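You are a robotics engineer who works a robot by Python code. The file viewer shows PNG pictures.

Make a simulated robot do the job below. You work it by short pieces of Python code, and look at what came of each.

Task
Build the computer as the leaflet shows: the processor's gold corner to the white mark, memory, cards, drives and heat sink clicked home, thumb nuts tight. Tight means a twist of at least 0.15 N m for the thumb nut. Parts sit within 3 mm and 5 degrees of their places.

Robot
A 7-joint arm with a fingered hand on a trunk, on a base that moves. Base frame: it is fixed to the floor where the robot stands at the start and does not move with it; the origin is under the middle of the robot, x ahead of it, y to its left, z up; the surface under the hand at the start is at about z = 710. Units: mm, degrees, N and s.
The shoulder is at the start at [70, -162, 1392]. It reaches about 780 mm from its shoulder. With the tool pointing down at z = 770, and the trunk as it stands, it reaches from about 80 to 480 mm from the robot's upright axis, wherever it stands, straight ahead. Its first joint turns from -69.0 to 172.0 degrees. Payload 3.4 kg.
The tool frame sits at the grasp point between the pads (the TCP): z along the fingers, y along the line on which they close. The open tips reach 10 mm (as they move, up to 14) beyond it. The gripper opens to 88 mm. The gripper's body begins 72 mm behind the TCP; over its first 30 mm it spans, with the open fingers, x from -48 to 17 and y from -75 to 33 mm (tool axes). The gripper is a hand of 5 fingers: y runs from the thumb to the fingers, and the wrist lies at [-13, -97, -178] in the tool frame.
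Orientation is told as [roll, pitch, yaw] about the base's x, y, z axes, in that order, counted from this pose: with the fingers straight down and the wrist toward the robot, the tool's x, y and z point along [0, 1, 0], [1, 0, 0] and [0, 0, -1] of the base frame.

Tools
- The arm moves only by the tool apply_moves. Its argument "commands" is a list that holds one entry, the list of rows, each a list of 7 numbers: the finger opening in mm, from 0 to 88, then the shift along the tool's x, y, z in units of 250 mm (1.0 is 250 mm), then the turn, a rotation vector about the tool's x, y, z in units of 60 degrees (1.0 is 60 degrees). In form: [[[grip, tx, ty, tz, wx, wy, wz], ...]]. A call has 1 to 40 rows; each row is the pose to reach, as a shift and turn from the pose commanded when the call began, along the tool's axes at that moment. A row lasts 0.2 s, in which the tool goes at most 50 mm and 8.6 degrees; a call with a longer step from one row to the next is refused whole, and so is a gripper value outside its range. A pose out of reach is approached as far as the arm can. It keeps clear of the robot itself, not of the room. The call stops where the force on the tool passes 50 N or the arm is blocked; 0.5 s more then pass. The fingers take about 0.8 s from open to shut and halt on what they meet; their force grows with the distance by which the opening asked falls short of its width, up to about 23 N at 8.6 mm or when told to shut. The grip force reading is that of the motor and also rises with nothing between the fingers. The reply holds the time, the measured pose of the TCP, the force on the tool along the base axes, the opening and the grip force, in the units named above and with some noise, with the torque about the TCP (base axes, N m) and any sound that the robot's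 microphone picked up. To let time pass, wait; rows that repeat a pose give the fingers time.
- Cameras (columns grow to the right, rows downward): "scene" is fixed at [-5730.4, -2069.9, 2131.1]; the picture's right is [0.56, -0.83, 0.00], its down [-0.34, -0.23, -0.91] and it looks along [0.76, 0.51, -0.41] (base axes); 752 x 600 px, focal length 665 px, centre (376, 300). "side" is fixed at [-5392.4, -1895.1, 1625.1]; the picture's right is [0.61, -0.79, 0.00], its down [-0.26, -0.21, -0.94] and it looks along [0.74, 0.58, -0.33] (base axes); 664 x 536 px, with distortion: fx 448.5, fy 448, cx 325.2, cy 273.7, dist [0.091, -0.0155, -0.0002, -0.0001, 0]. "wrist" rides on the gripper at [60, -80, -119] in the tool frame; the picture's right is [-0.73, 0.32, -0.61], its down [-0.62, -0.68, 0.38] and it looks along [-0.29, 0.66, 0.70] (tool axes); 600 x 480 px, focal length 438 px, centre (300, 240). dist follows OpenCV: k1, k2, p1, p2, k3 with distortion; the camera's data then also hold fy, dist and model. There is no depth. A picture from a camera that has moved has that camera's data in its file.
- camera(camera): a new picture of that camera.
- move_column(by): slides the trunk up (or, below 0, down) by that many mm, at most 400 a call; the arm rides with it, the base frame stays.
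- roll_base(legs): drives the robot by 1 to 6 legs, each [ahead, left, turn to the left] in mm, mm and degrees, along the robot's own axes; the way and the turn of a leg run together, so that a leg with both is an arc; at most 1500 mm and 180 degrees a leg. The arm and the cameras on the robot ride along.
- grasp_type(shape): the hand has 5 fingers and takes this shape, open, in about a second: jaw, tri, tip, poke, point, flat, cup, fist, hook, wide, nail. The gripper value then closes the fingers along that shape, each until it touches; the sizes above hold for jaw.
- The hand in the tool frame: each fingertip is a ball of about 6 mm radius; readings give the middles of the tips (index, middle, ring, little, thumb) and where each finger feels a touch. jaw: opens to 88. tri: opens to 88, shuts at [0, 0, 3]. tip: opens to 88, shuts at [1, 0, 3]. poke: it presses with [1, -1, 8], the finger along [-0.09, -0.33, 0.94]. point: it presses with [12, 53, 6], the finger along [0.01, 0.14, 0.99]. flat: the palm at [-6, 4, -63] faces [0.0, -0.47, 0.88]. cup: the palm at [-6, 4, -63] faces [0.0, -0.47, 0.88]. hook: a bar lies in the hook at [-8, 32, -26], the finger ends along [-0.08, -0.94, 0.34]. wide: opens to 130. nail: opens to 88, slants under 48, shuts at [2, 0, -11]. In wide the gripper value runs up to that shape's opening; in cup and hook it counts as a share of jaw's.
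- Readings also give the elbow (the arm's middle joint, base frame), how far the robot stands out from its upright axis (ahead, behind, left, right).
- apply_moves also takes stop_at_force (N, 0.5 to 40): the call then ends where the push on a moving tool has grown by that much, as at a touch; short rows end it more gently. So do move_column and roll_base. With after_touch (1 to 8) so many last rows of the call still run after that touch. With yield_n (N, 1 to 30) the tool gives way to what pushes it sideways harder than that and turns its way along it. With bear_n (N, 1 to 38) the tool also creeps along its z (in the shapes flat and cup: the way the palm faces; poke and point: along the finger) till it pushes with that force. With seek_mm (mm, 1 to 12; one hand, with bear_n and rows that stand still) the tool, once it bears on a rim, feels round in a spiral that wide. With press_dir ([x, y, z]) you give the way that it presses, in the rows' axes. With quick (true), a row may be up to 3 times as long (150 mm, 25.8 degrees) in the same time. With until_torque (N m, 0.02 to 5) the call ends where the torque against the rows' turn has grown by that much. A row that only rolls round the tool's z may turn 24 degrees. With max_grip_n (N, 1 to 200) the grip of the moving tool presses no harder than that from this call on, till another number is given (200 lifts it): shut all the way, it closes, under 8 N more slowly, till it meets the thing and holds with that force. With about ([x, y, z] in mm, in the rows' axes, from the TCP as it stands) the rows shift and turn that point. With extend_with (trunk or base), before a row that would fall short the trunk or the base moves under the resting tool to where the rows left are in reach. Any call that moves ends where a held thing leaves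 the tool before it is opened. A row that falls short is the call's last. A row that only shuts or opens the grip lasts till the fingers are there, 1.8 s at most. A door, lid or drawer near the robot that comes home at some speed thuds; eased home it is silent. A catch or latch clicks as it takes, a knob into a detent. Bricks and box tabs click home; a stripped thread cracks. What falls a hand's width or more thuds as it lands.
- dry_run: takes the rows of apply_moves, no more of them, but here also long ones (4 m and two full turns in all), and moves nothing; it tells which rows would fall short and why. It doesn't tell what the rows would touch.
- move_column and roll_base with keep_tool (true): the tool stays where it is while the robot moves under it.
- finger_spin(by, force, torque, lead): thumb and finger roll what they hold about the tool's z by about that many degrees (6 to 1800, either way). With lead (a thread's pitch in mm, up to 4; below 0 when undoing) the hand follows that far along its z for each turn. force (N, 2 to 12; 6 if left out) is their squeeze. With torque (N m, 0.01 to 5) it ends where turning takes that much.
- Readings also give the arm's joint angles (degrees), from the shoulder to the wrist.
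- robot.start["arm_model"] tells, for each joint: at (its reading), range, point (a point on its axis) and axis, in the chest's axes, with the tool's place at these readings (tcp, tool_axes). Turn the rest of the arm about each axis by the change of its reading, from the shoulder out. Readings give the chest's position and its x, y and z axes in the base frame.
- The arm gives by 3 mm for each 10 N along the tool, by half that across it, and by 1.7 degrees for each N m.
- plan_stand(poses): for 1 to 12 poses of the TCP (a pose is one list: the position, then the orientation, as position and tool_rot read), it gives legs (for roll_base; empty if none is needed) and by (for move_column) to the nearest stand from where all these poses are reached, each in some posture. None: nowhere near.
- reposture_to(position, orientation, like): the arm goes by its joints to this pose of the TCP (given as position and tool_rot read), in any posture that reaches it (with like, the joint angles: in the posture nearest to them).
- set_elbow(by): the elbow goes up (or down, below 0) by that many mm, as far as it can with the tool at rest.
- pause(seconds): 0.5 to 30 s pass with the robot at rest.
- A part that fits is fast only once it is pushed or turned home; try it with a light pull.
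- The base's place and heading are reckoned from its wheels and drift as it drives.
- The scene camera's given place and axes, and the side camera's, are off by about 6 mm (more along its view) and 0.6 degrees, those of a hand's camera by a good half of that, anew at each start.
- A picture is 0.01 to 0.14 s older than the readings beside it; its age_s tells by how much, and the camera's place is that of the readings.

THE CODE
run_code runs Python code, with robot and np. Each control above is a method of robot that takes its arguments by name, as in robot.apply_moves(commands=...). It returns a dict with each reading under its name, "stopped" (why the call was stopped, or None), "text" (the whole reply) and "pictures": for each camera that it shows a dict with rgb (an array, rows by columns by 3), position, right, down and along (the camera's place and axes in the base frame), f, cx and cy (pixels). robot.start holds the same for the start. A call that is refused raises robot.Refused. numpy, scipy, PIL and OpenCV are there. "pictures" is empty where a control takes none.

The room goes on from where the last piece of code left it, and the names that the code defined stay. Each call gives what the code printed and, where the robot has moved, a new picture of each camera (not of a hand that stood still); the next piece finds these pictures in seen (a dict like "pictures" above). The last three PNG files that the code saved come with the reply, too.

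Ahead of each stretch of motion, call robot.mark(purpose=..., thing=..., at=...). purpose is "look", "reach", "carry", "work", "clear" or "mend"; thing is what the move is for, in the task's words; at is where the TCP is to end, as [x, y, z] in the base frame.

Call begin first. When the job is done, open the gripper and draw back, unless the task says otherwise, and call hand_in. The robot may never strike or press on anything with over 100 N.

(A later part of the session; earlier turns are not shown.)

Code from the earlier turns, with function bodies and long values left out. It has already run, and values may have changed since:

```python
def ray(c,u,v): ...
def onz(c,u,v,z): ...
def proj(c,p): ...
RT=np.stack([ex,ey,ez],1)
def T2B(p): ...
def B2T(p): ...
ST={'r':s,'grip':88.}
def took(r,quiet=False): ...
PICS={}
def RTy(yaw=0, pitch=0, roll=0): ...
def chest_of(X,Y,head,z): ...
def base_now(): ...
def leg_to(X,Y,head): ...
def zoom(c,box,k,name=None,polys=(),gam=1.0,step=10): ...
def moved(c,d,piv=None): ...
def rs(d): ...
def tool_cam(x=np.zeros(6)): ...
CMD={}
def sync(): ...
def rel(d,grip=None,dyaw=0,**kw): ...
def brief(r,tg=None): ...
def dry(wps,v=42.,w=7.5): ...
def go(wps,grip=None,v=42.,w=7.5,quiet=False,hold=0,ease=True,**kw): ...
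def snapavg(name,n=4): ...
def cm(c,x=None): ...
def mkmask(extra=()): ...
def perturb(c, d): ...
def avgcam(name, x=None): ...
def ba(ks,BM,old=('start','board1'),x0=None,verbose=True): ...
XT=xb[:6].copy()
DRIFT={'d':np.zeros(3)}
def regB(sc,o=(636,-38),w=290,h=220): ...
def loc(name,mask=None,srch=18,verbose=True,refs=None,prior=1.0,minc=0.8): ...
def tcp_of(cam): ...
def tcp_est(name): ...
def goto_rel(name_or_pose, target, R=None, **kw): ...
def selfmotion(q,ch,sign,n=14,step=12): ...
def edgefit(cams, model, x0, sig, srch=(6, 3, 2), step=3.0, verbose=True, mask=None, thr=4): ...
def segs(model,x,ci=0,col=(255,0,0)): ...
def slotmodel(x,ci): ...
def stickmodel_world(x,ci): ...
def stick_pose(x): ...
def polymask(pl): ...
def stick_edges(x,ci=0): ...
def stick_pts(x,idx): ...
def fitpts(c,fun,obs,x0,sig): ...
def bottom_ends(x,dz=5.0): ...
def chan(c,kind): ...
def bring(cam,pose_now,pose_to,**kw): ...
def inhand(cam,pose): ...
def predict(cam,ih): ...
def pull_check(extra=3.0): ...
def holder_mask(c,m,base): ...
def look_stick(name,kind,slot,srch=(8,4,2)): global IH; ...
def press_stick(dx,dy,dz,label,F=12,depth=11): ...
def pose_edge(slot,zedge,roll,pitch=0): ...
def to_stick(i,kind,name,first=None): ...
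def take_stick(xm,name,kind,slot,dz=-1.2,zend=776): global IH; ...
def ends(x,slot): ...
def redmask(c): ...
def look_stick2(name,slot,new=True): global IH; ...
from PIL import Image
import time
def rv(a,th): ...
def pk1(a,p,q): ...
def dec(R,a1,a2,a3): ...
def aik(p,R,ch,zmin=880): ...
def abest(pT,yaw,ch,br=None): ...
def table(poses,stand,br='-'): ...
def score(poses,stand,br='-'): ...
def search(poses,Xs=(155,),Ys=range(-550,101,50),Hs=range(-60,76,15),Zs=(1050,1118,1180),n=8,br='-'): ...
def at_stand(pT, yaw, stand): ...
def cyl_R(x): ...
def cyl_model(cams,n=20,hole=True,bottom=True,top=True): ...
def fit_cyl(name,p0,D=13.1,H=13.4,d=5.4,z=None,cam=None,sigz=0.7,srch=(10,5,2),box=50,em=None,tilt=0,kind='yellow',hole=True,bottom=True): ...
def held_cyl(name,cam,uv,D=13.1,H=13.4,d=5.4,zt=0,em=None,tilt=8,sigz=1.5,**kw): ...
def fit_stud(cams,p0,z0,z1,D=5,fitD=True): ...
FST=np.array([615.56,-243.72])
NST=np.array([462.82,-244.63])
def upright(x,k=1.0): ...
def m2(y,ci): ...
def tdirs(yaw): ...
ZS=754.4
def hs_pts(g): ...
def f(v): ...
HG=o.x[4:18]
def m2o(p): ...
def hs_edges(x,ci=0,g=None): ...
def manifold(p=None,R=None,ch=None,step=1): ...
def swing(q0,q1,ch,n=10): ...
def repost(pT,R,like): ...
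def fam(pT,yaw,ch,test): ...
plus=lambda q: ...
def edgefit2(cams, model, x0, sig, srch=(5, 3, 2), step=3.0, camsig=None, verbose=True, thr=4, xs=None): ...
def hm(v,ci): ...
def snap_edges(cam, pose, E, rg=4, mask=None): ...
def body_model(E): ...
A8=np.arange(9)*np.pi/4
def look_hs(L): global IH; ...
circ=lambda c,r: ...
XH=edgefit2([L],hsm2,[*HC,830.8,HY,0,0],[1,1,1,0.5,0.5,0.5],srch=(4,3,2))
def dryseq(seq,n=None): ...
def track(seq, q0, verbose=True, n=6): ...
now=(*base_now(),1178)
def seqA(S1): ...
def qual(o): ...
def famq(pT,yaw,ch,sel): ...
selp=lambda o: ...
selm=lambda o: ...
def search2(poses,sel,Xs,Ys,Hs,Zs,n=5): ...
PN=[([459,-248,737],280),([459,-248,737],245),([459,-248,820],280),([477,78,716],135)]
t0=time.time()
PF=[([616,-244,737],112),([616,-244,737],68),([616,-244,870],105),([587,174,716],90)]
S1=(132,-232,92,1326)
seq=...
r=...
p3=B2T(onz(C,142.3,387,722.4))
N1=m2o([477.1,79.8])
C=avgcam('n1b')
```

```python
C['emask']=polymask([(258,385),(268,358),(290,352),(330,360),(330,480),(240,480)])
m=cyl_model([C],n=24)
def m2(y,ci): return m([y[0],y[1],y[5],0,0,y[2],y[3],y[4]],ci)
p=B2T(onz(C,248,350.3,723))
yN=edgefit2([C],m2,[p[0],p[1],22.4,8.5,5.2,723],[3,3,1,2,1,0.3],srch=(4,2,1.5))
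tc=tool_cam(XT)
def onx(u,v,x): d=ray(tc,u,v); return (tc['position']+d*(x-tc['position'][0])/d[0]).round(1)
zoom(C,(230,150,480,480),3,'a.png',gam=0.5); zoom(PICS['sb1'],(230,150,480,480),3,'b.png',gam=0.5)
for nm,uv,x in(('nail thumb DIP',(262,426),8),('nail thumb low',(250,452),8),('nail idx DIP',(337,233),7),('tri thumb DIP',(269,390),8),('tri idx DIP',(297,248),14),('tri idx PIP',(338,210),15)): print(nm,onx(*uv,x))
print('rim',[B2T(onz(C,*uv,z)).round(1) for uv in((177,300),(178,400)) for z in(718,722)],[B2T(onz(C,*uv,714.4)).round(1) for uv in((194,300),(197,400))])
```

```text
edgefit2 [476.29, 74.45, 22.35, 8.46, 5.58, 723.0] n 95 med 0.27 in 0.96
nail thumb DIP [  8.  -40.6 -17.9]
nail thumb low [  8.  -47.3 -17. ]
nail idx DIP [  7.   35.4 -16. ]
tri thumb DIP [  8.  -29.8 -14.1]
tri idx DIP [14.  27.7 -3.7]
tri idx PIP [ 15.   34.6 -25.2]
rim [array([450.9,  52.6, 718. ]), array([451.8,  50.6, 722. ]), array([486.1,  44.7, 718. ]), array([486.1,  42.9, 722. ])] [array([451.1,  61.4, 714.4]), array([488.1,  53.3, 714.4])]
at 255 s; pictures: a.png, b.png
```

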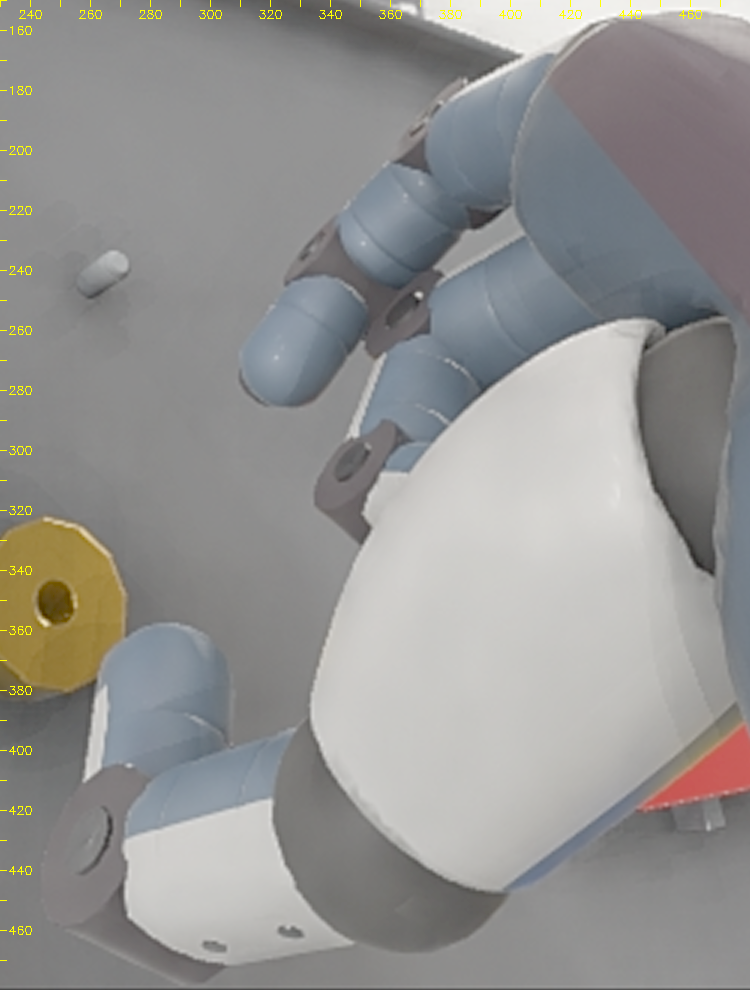

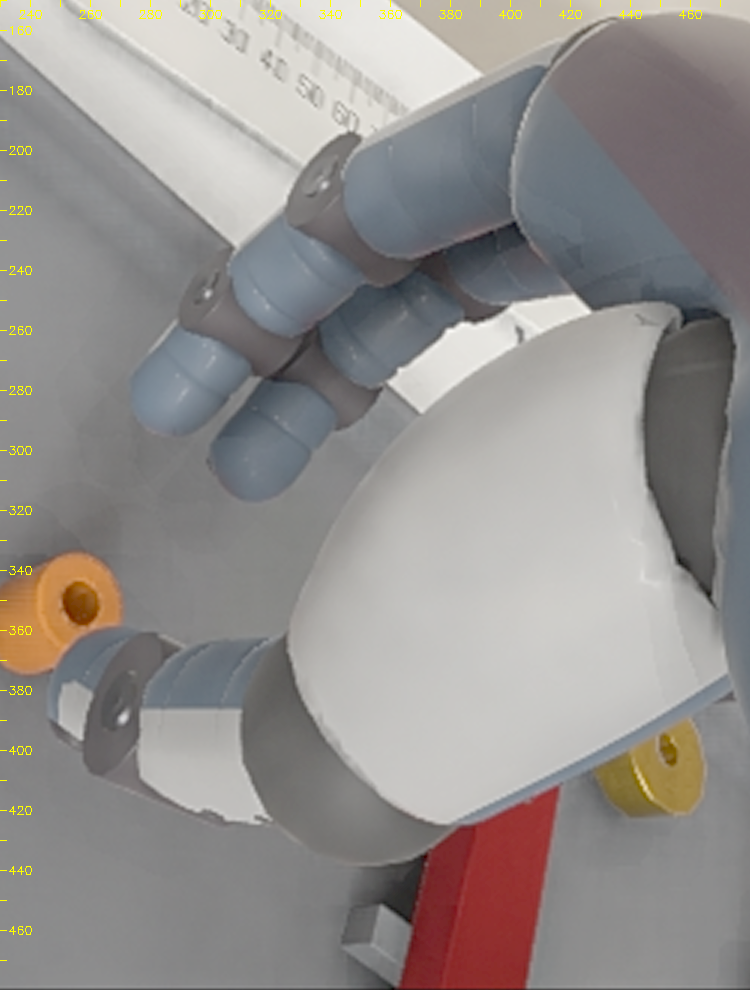

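```python
ND,NH=22.4,8.5
xd,yd=tdirs(150); tg=yN[:2]-1.0*xd-0.8*yd
goto_rel('n1b',[*tg,724],RTy(150),v=14,w=6,hold=1)
snapavg('n1c'); C=avgcam('n1c')
zoom(C,(200,220,400,440),5,'a.png',gam=0.7,polys=[(circ([*yN[:2],723],11.2),(255,0,0))])
print(B2T(tcp_est('n1c')[0]),tg)
```

```text
t=255.9 T=[475.8, 76.3, 725.2] rot=[-0.2, -0.3, 150.1] F=[-0.5, 0.8, -0.3] M=[-0.04, 0.02, 0.0] w=33.2 ff=0.0 q=[10, 53, -60, 51, -32, 37, 55] err=[1.3, 1.0, -0.6]
[476.8161953   77.25899033 724.75871587] [477.48619636  74.91911919]
at 256 s; pictures: scene, wrist, side, a.png
```

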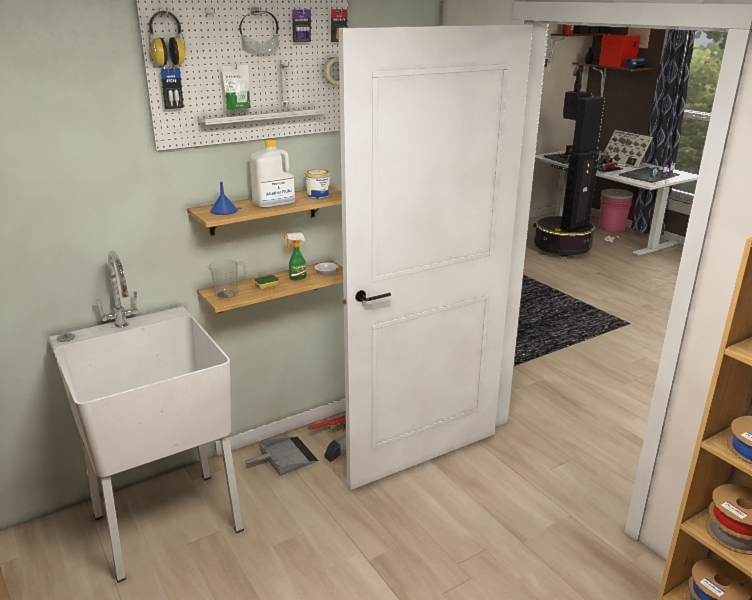

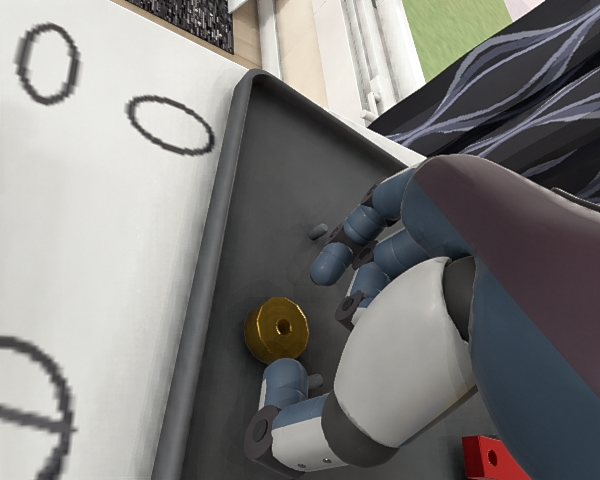

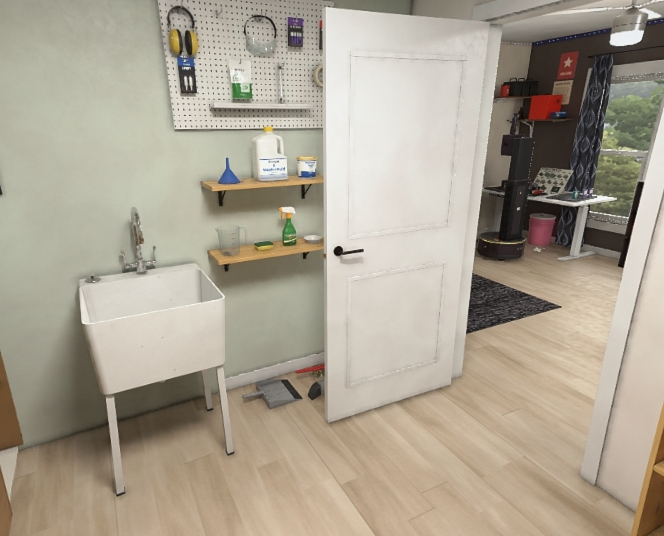

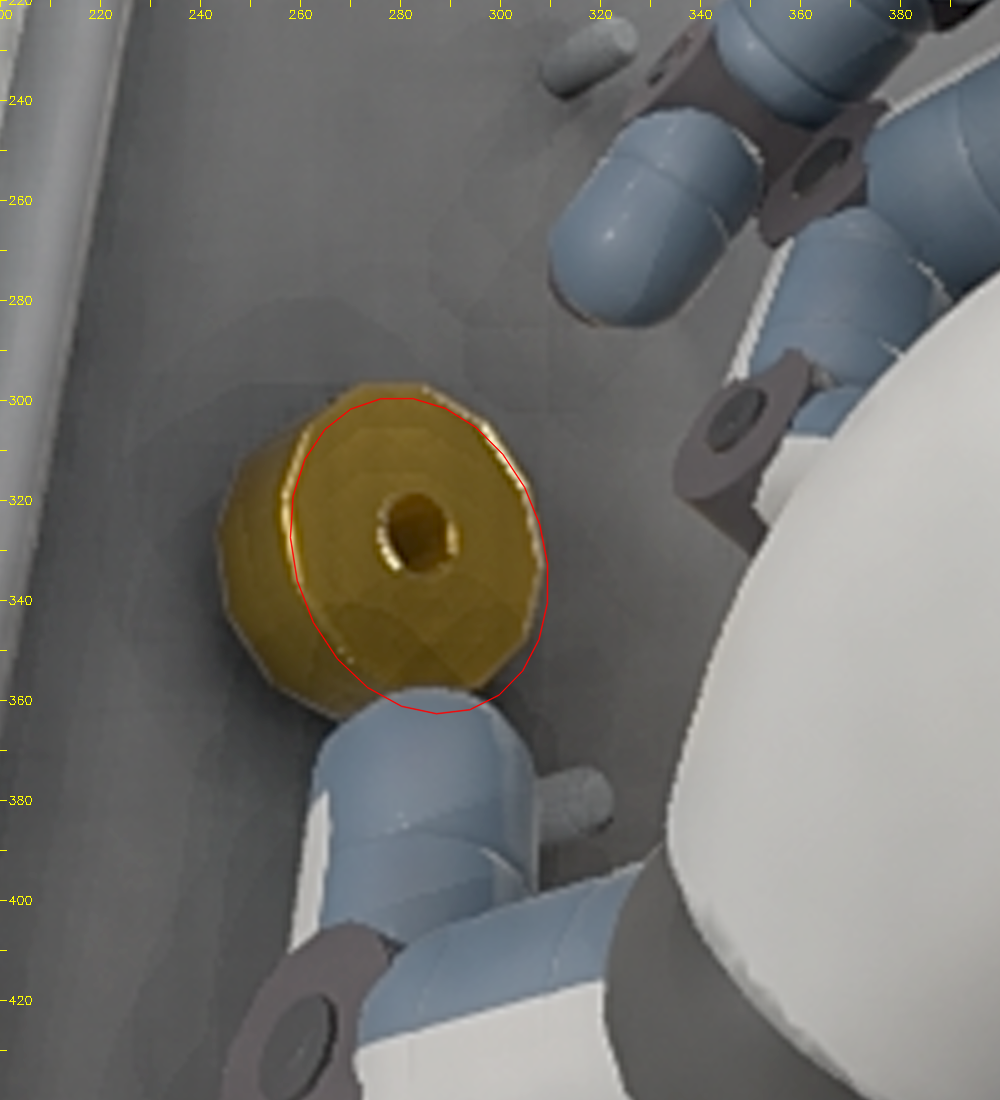

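```python
THN=polymask([(256,385),(266,360),(286,353),(312,362),(330,385),(330,480),(240,480)])
def fit_nut(C,uv,z,em=THN,tilt=0,sigz=0.15,srch=(4,2,1.5),box=55,verbose=True):
    C['emask']=em; m=cyl_model([C],n=24); p=B2T(onz(C,*uv,z))
    x=edgefit2([C],m,[p[0],p[1],z,0,0,ND,NH,5.5],[3,3,sigz,tilt,tilt,0,0,0],srch=srch,verbose=verbose)
    u,v=proj(C,T2B(x[:3])).astype(int); zoom(C,(u-box,v-box,u+box,v+box),int(450/box),'a.png',gam=0.7,polys=segs(m,x,col=(0,255,255)))
    pa,Ra=tcp_of(C); print('top in tool',(Ra.T@(T2B(x[:3])-pa)).round(2),'axis',np.degrees(Ra.T@RT@cyl_R(x)[:,2])[:2].round(1)); return x
xn=fit_nut(C,(283.3,326.5),722.9)
tg=xn[:2]-1.0*xd-0.5*yd
goto_rel('n1c',[*tg,713.5],RTy(150),v=6,stop_at_force=3)
r=rel([0,0,-8],v=2.5,stop_at_force=2.5)
snapavg('n1d'); C=avgcam('n1d'); xn=fit_nut(C,proj(C,T2B([*xn[:2],722.9])),722.9); print(r['fingertips'])
```

```text
edgefit2 [475.17, 74.07, 722.9, 0.0, 0.0, 22.4, 8.5, 5.5] n 88 med 0.28 in 0.91
top in tool [ 3.59 -0.17  1.85] axis [-0.2  0.3]
t=256.9 T=[474.8, 72.4, 714.1] rot=[0.0, 0.2, 149.9] F=[-1.0, 0.0, 0.8] M=[0.02, 0.02, 0.01] w=33.2 ff=0.0 q=[10, 50, -60, 47, -32, 38, 54] err=[1.1, -0.3, -0.5]
t=258.3 T=[475.0, 73.6, 709.8] rot=[0.0, 0.2, 149.9] F=[0.5, 0.0, 0.5] M=[0.03, 0.01, 0.0] w=33.3 ff=0.1 q=[10, 49, -60, 46, -32, 39, 54] err=[1.3, 0.8, 0.0]
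   | touch: [[3.9, 19.9, -4.1], -, -, -, -]
   | stopped in row 4: the force on the tool changed by as much as was asked; the commanded pose now lies on the row's line, as far along as the tool got
edgefit2 [474.32, 74.94, 722.93, 0.0, 0.0, 22.4, 8.5, 5.5] n 107 med 0.42 in 0.91
top in tool [  1.12   0.8  -12.29] axis [-0.1 -0.2]
[[0.7, 23.1, -10.1], [-6.7, -3.2, -40.4], [-21.1, -5.9, -45.6], [-29.4, -7.2, -52.5], [0.7, -23.2, -10.6]]
at 258 s; pictures: scene, wrist, side, a.png
```

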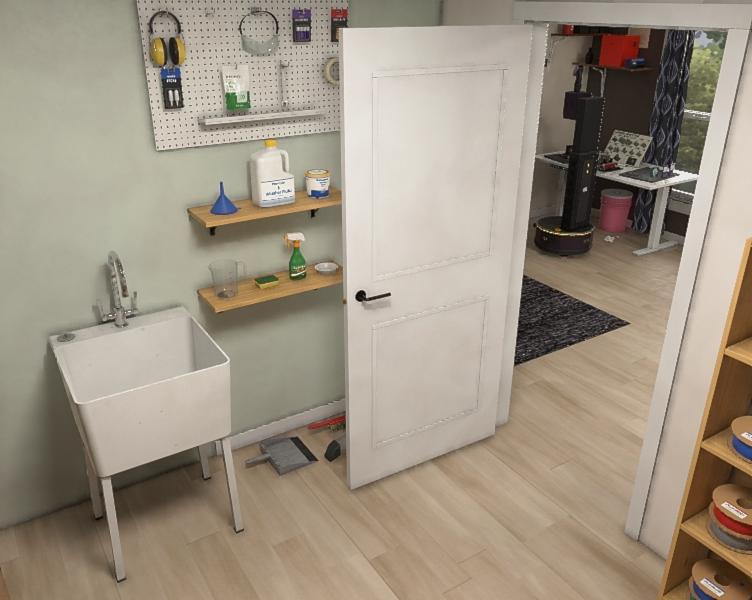

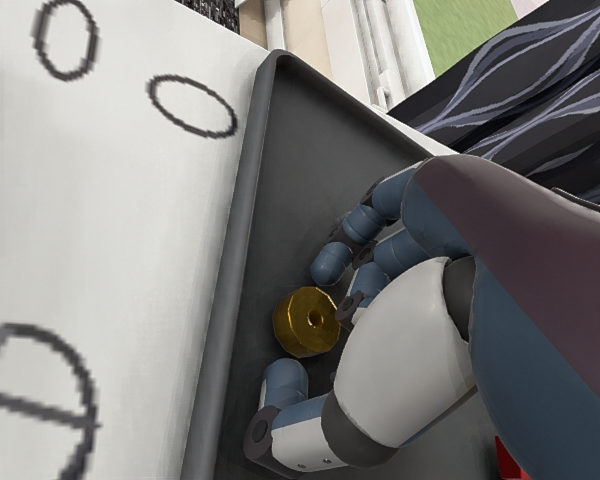

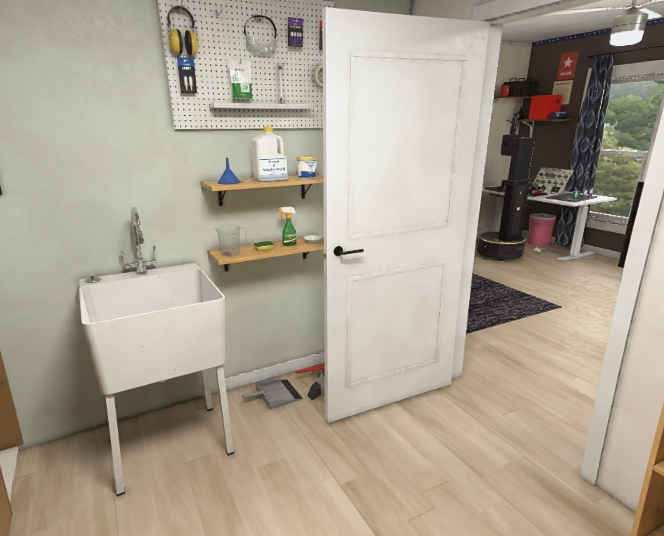

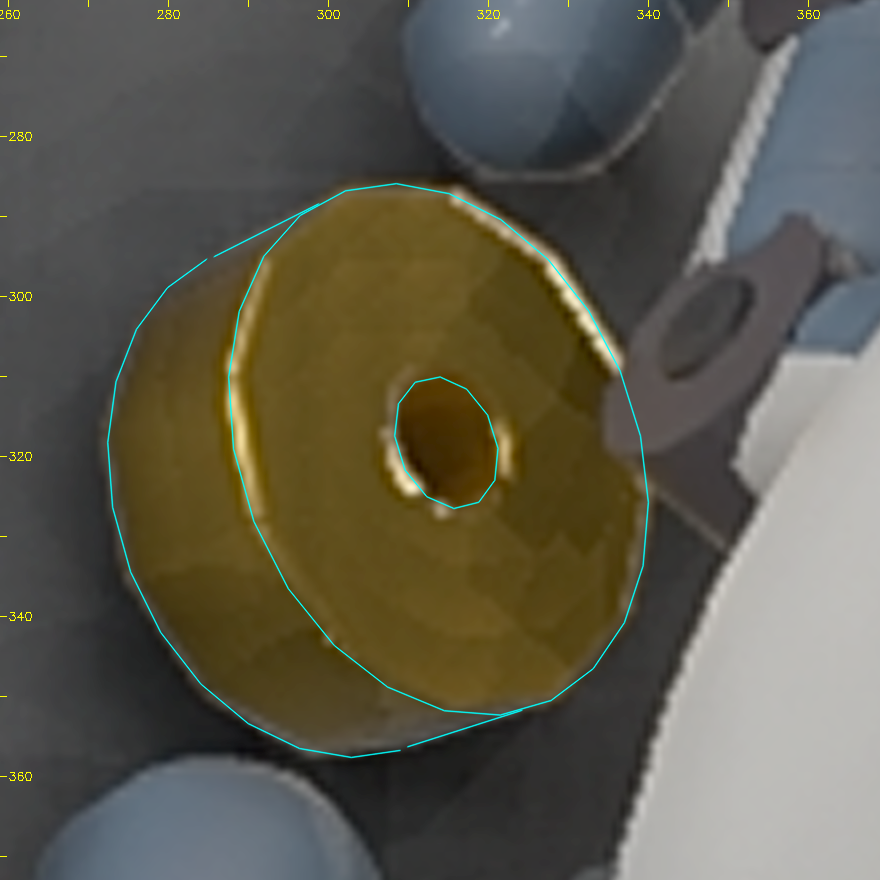

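```python
r=go([(CMD['p'],None)],grip=0,hold=2,max_grip_n=5,bear_n=2.5); print(r['fingertips'])
snapavg('n1e'); zn=B2T(tcp_est('n1e')[0])[2]
if r['finger_force']>3 and r['width']>12:
    robot.mark(purpose='carry',thing='thumb nut',at=T2B([459,-248,750]).tolist())
    r=rel([0,0,24],v=8,hold=1); print(r['fingertips'])
snapavg('n1f'); C=avgcam('n1f')
Image.fromarray(np.hstack([zoom(PICS[n],(250,250,370,390),5,gam=0.6) for n in('n1e','n1f')])).save('a.png')
```

```text
t=260.4 T=[475.3, 75.0, 709.0] rot=[0.0, 0.2, 149.9] F=[0.2, -0.2, 3.0] M=[-0.01, -0.0, 0.0] w=16.9 ff=5.2 q=[10, 49, -60, 45, -32, 39, 53] err=[1.6, 2.3, -0.0]
   | mean force: [-0.24, -0.99, 3.16]
   | touch: [[3.0, 10.1, -10.3], -, -, -, [2.3, -11.3, -12.6]]
[[2.7, 13.1, -10.7], [-6.7, -2.6, -46.9], [-21.0, -5.5, -51.4], [-29.7, -7.1, -57.1], [2.1, -16.4, -11.9]]
t=261.7 T=[475.2, 72.2, 733.0] rot=[0.0, 0.3, 149.8] F=[-0.4, 0.9, -0.6] M=[-0.03, 0.01, -0.01] w=16.6 ff=5.0 q=[9, 56, -61, 56, -32, 34, 58] err=[1.5, -0.5, -0.0]
   | touch: [[1.5, 10.1, -10.6], -, -, -, [3.2, -10.7, -11.4]]
[[2.1, 13.7, -11.5], [-6.7, -2.6, -46.9], [-21.0, -5.5, -51.4], [-30.1, -6.6, -58.1], [2.1, -16.4, -11.9]]
at 262 s; pictures: scene, wrist, side, a.png
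```

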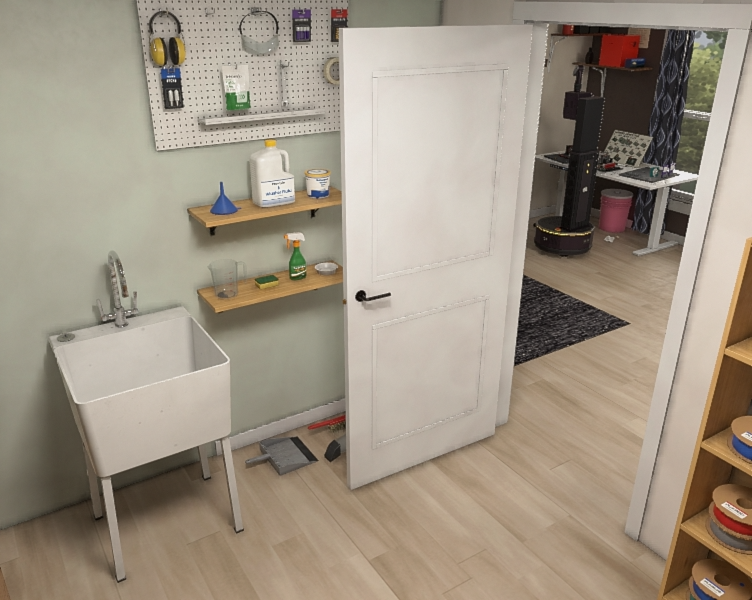

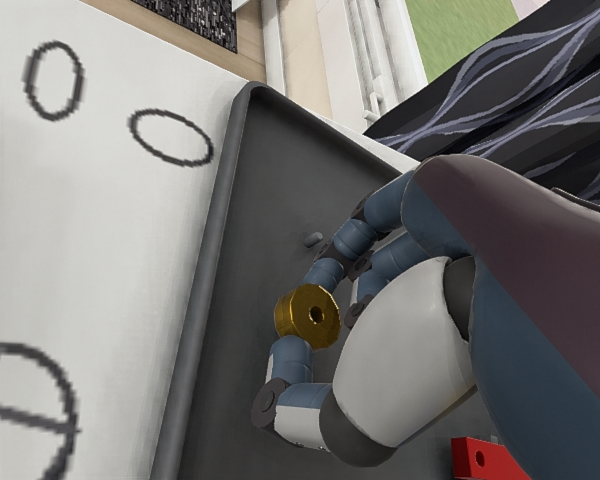

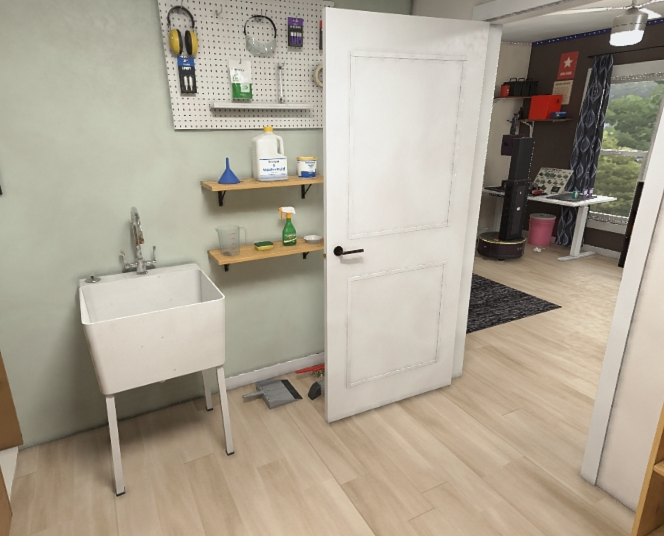

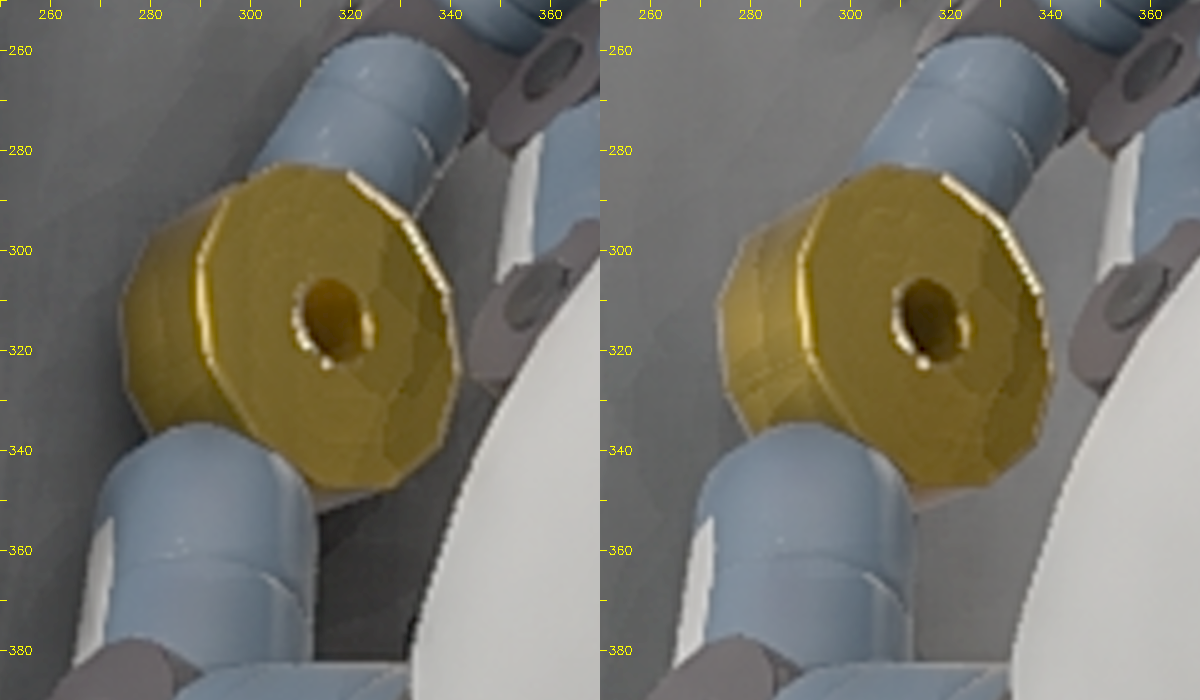

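```python
THG=polymask([(262,352),(275,334),(292,330),(308,338),(318,352),(330,385),(330,480),(240,480)])
Ce=avgcam('n1e'); xn=fit_nut(Ce,(316.3,314),722.9,em=THG,tilt=3); ZNT=xn[2]-B2T(tcp_of(Ce)[0])[2]
tg=m2o(NST)+[-5,0]
wps=[(T2B([470,45,790]),RTy(162)),(T2B([435,-100,812]),RTy(215)),(T2B([432,-228,805]),RTy(270)),(T2B([*tg,790]),RTy(277)),(T2B([*tg,768]),RTy(277))]
r=dry(wps+[(T2B([*tg,737]),RTy(285)),(T2B([*tg,737]),RTy(245))])
if 'every row' in r['text']:
    go(wps,v=40,w=7.5,hold=2)
    HELD_NUT=[(265,275),(350,275),(350,480),(240,480)]
    snapavg('n1g'); L=loc('n1g',mkmask([HELD_NUT]),prior=5,srch=24)
    zoom(L,(200,230,380,410),5,'b.png',gam=0.7,polys=[([T2B([*NST,741.8]),T2B([*NST,ZS])],(255,0,0))])
```

```text
edgefit2 [473.02, 75.25, 722.89, -0.98, 0.5, 22.4, 8.5, 5.5] n 87 med 0.35 in 0.87
top in tool [  1.46   1.87 -13.12] axis [0.9 0.5]
every row is in reach

t=266.0 T=[455.5, -248.4, 766.6] rot=[0.0, 0.2, -82.9] F=[-0.2, 0.0, -0.9] M=[0.03, 0.0, -0.01] w=16.6 ff=5.2 q=[1, 66, -92, 102, -131, 51, 50] err=[2.3, -1.3, -1.4]
   | mean force: [0.04, 0.0, -0.99]
   | touch: [[1.2, 9.7, -11.3], -, -, -, [2.9, -11.0, -12.2]]
loc n1g n 11 / 11 d [-4.3   1.09 -0.38 -0.   -0.03  1.16] res 0.67
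at 266 s; pictures: scene, wrist, side, a.png, b.png
```

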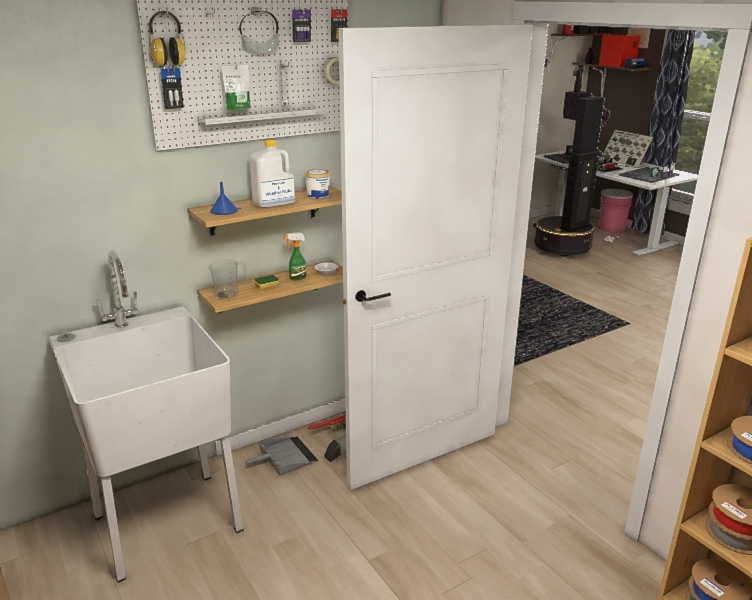

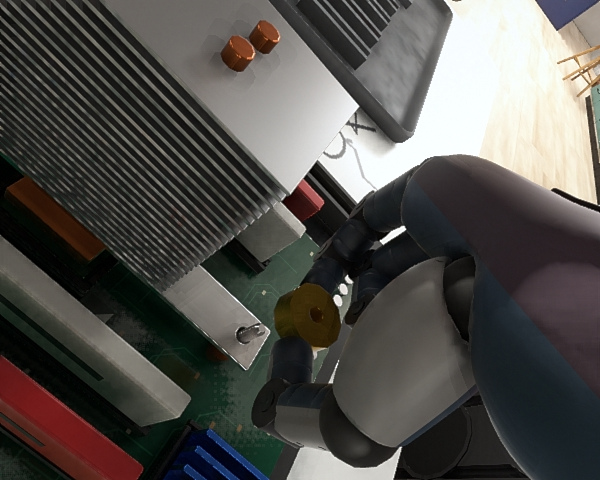

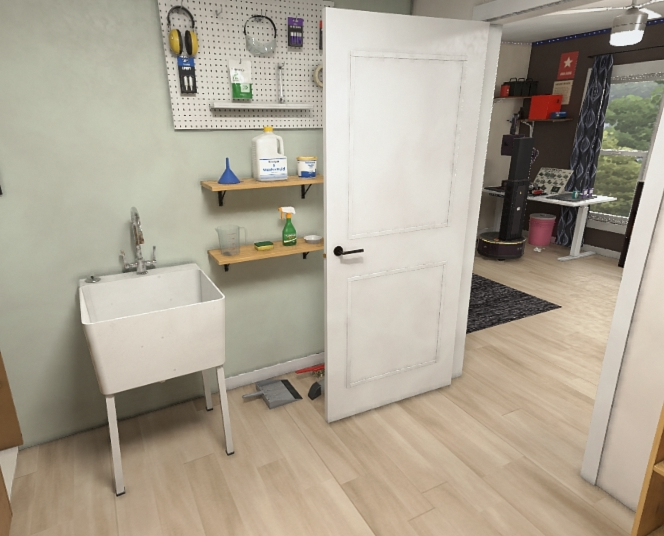

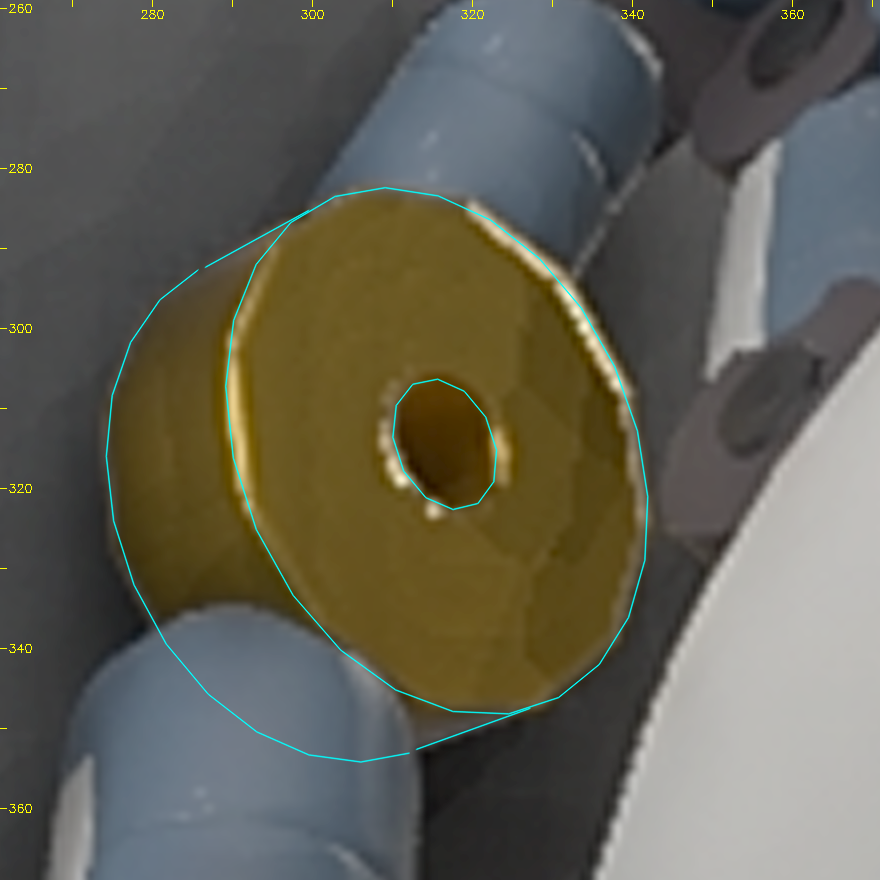

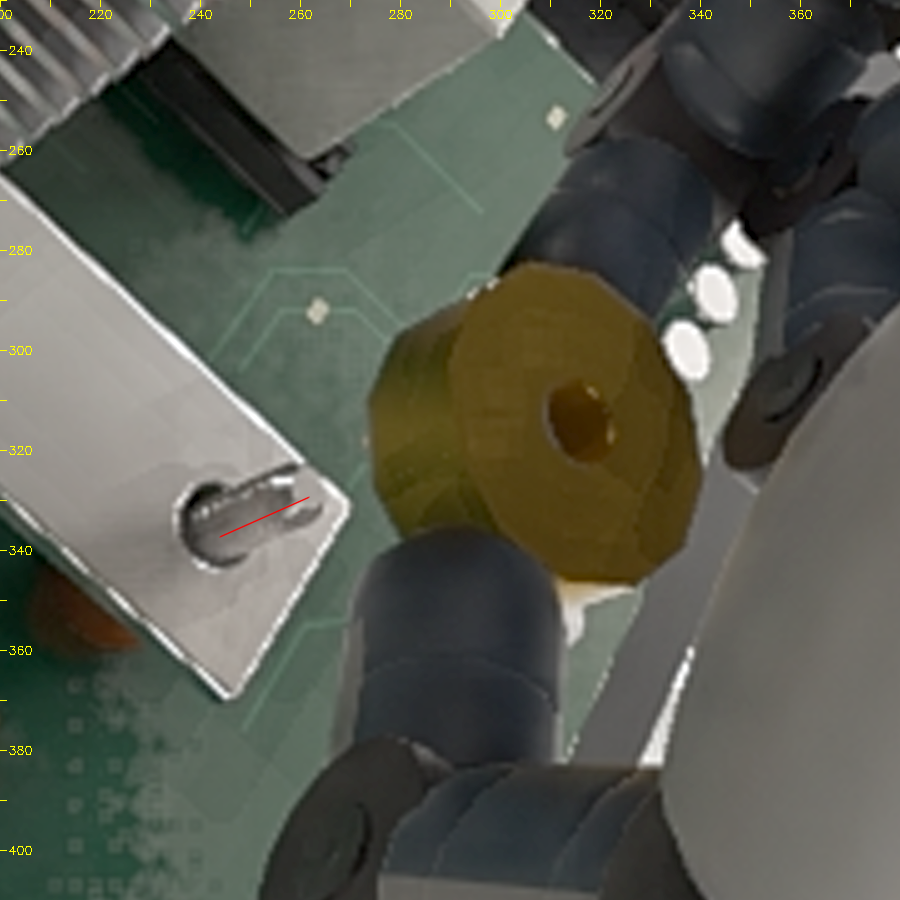

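```python
L_,W_,Hb,Lb,Wb,px,py,ph,Lh,Wh,zt,zb,yi,Hf=HG; a=L_/2;b=W_/2;w=Wb/2
o,R=stick_pose(XH); print('near hole',(o+R@[-76.37,0,-Hb]).round(2),NST,'far hole',(o+R@[76.37,0,-Hb]).round(2),FST)
EN=[((-Lb+1,w,-Hb),(-55,w,-Hb)),((-Lb+1,-w,-Hb),(-55,-w,-Hb)),((-Lb,w-1,-Hb),(-Lb,-w+1,-Hb)),((-a,b-1,0),(-a,-b+1,0)),((-a+1,-b,0),(0,-b,0)),((-a+1,b,0),(0,b,0))]
for sy in(-1,1): EN+=[((-px+2.9*np.cos(A8[i]),sy*py+2.9*np.sin(A8[i]),ph),(-px+2.9*np.cos(A8[i+1]),sy*py+2.9*np.sin(A8[i+1]),ph)) for i in range(3,7)]
def locE(name,E,mask,d0=None,sig=(3,3,0.7,.12,.12,.5),srch=(8,4,2),pose=None,show='b.png'):
    c=moved(avgcam(name),DRIFT['d'] if d0 is None else d0,T2B([540,-200,0])); c['emask']=mask; bm=body_model(E); xp=XH if pose is None else pose
    edgefit2([c],lambda x,ci:bm(xp),[0.],[0],srch=srch,camsig=sig); L=edgefit2.cams[0]; PICS[name]['loc']=L
    if show: zoom(L,(100,0,420,420),3,show,gam=0.7,polys=segs(bm,xp,col=(0,255,255))+[([T2B([*s,741.8]),T2B([*s,ZS])],(255,0,0)) for s in(NST,FST) if (T2B([*s,750])-L['position'])@L['along']>20])
    return L
C=avgcam('n1g'); c1=B2T(onz(C,269.5,331.5,741.8)); c2=B2T(onz(C,246,369.7,741.8)); print(c1,c2,'map',o+R@[-Lb,-w,-Hb],o+R@[-Lb,w,-Hb])
dd=(o+R@[-Lb,0,-Hb])-(c1+c2)/2; DRIFT['d']=(dd[0],dd[1],0); print(DRIFT)
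L=locE('n1g',EN,mkmask([HELD_NUT]))
xn=fit_nut(L,(315.7,314),B2T(tcp_of(L)[0])[2]+ZNT,em=THG,tilt=5); bot=xn[:3]-cyl_R(xn)[:,2]*NH; print('offset',(bot-[*NST,ZS]).round(2))
```

```text
near hole [ 463.33 -244.43  741.63] [ 462.82 -244.63] far hole [ 616.06 -243.16  742.02] [ 615.56 -243.72]
[ 452.76359769 -257.43331497  741.8       ] [ 452.86514304 -238.00589493  741.8       ] map [ 454.48774503 -254.59677531  741.56641674] [ 454.31984637 -234.41421012  741.65669374]
{'d': (np.float64(1.5894253386457535), np.float64(3.2141122353319247), 0)}
edgefit2 [0.0] n 214 med 0.26 in 0.94
[[ 0.65 -1.77  0.08  0.52  0.   -0.34]]
edgefit2 [458.11, -246.78, 779.65, -1.04, 3.45, 22.4, 8.5, 5.5] n 85 med 0.3 in 0.86
top in tool [  1.67   1.79 -13.12] axis [-1.3  2.6]
offset [-4.55 -1.63 16.77]
at 266 s; pictures: b.png, a.png
```

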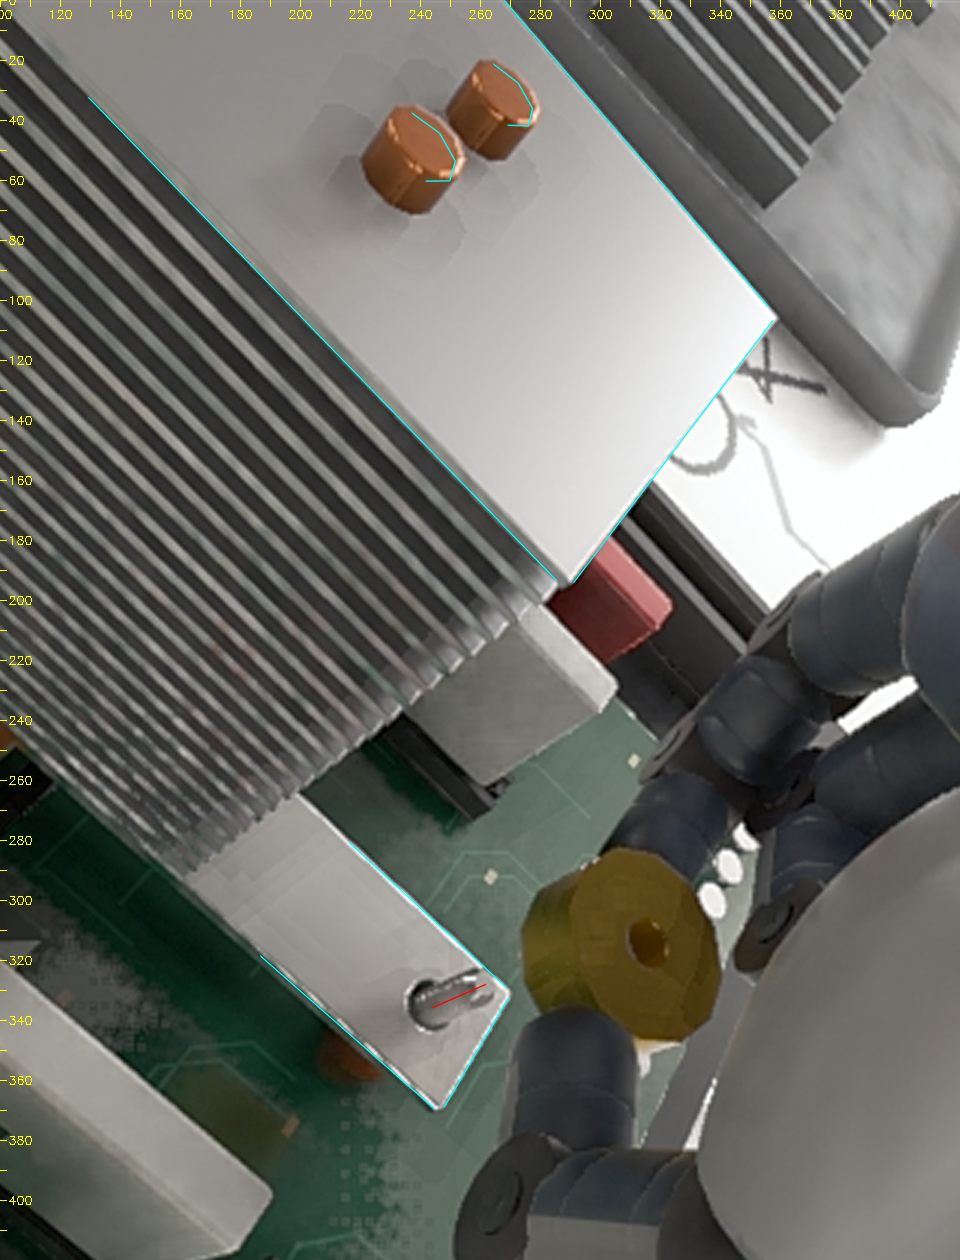

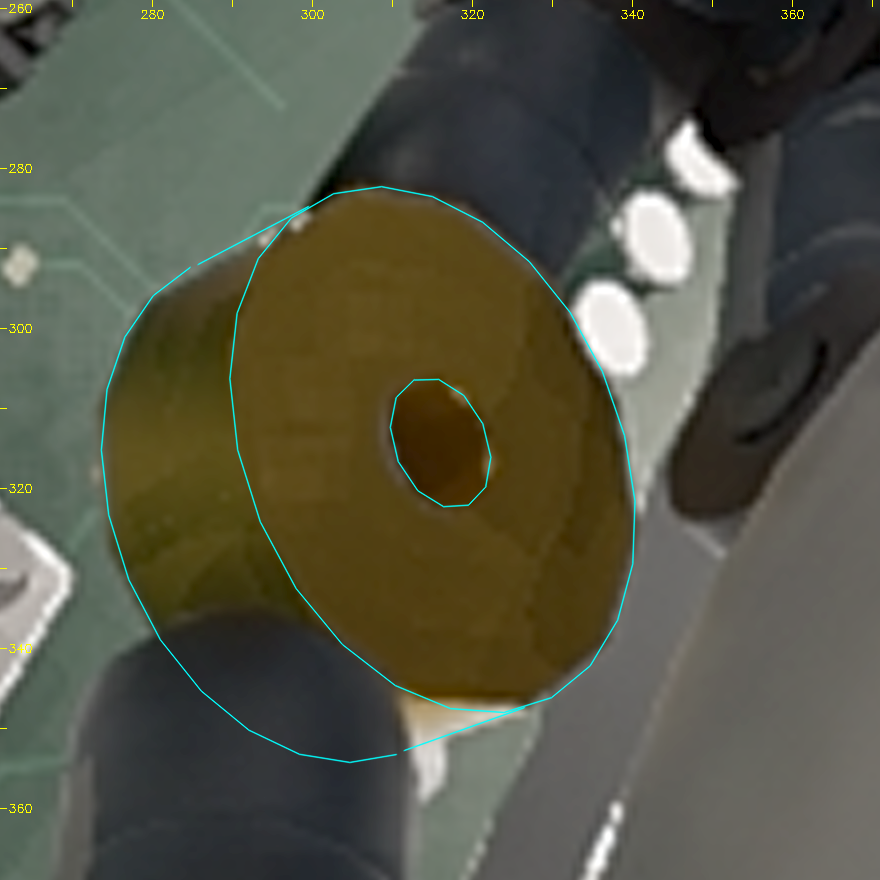

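```python
L=locE('n1g',EN[:3],mkmask([HELD_NUT]),sig=(3,3,0.2,.02,.02,.6),show=None)
EN2=snap_edges(L,stick_pose(XH),[e+(7,) for e in EN[3:5]]+EN[:3])
def nut_off(L,S,ih=(1.55,1.85,-13.12),zs=None):
    pa,Ra=tcp_of(L); bot=B2T(pa+Ra@(np.array(ih)+[0,0,NH])); off=bot-[*S,ZS if zs is None else zs]; print('offset',off.round(2)); return off
print('stud top seen at',B2T(onz(L,260.3,329.8,ZS)).round(2),NST)
off=nut_off(L,NST)
rel([-off[0]-0.4,-off[1]-0.2,-off[2]+3],v=6,hold=2)
snapavg('n1h'); L=locE('n1h',EN2,mkmask([HELD_NUT]),sig=(2,2,0.4,.05,.05,.3)); off=nut_off(L,NST)
zoom(L,(220,250,370,400),6,'a.png',gam=0.6,polys=[([T2B([*NST,741.8]),T2B([*NST,ZS])],(255,0,0))])
```

```text
edgefit2 [0.0] n 48 med 0.31 in 1.0
[[ 0.13  0.42 -0.04  0.   -0.    0.21]]
stud top seen at [ 463.01 -243.5   754.4 ] [ 462.82 -244.63]
offset [-4.49 -1.48 17.41]
t=267.3 T=[458.4, -246.8, 753.5] rot=[0.0, 0.2, -83.0] F=[0.8, -0.9, -0.3] M=[-0.0, -0.02, 0.05] w=15.7 ff=5.4 q=[1, 64, -92, 98, -130, 50, 48] err=[1.1, -0.9, -0.1]
   | mean force: [0.12, 0.09, -0.48]
   | touch: [[1.8, 9.1, -11.0], -, -, -, [1.6, -12.4, -10.7]]
edgefit2 [0.0] n 92 med 0.23 in 0.95
[[ 0.42  0.49  0.63 -0.01  0.    0.01]]
offset [-1.13  0.8   4.2 ]
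at 267 s; pictures: scene, wrist, side, b.png, a.png
```

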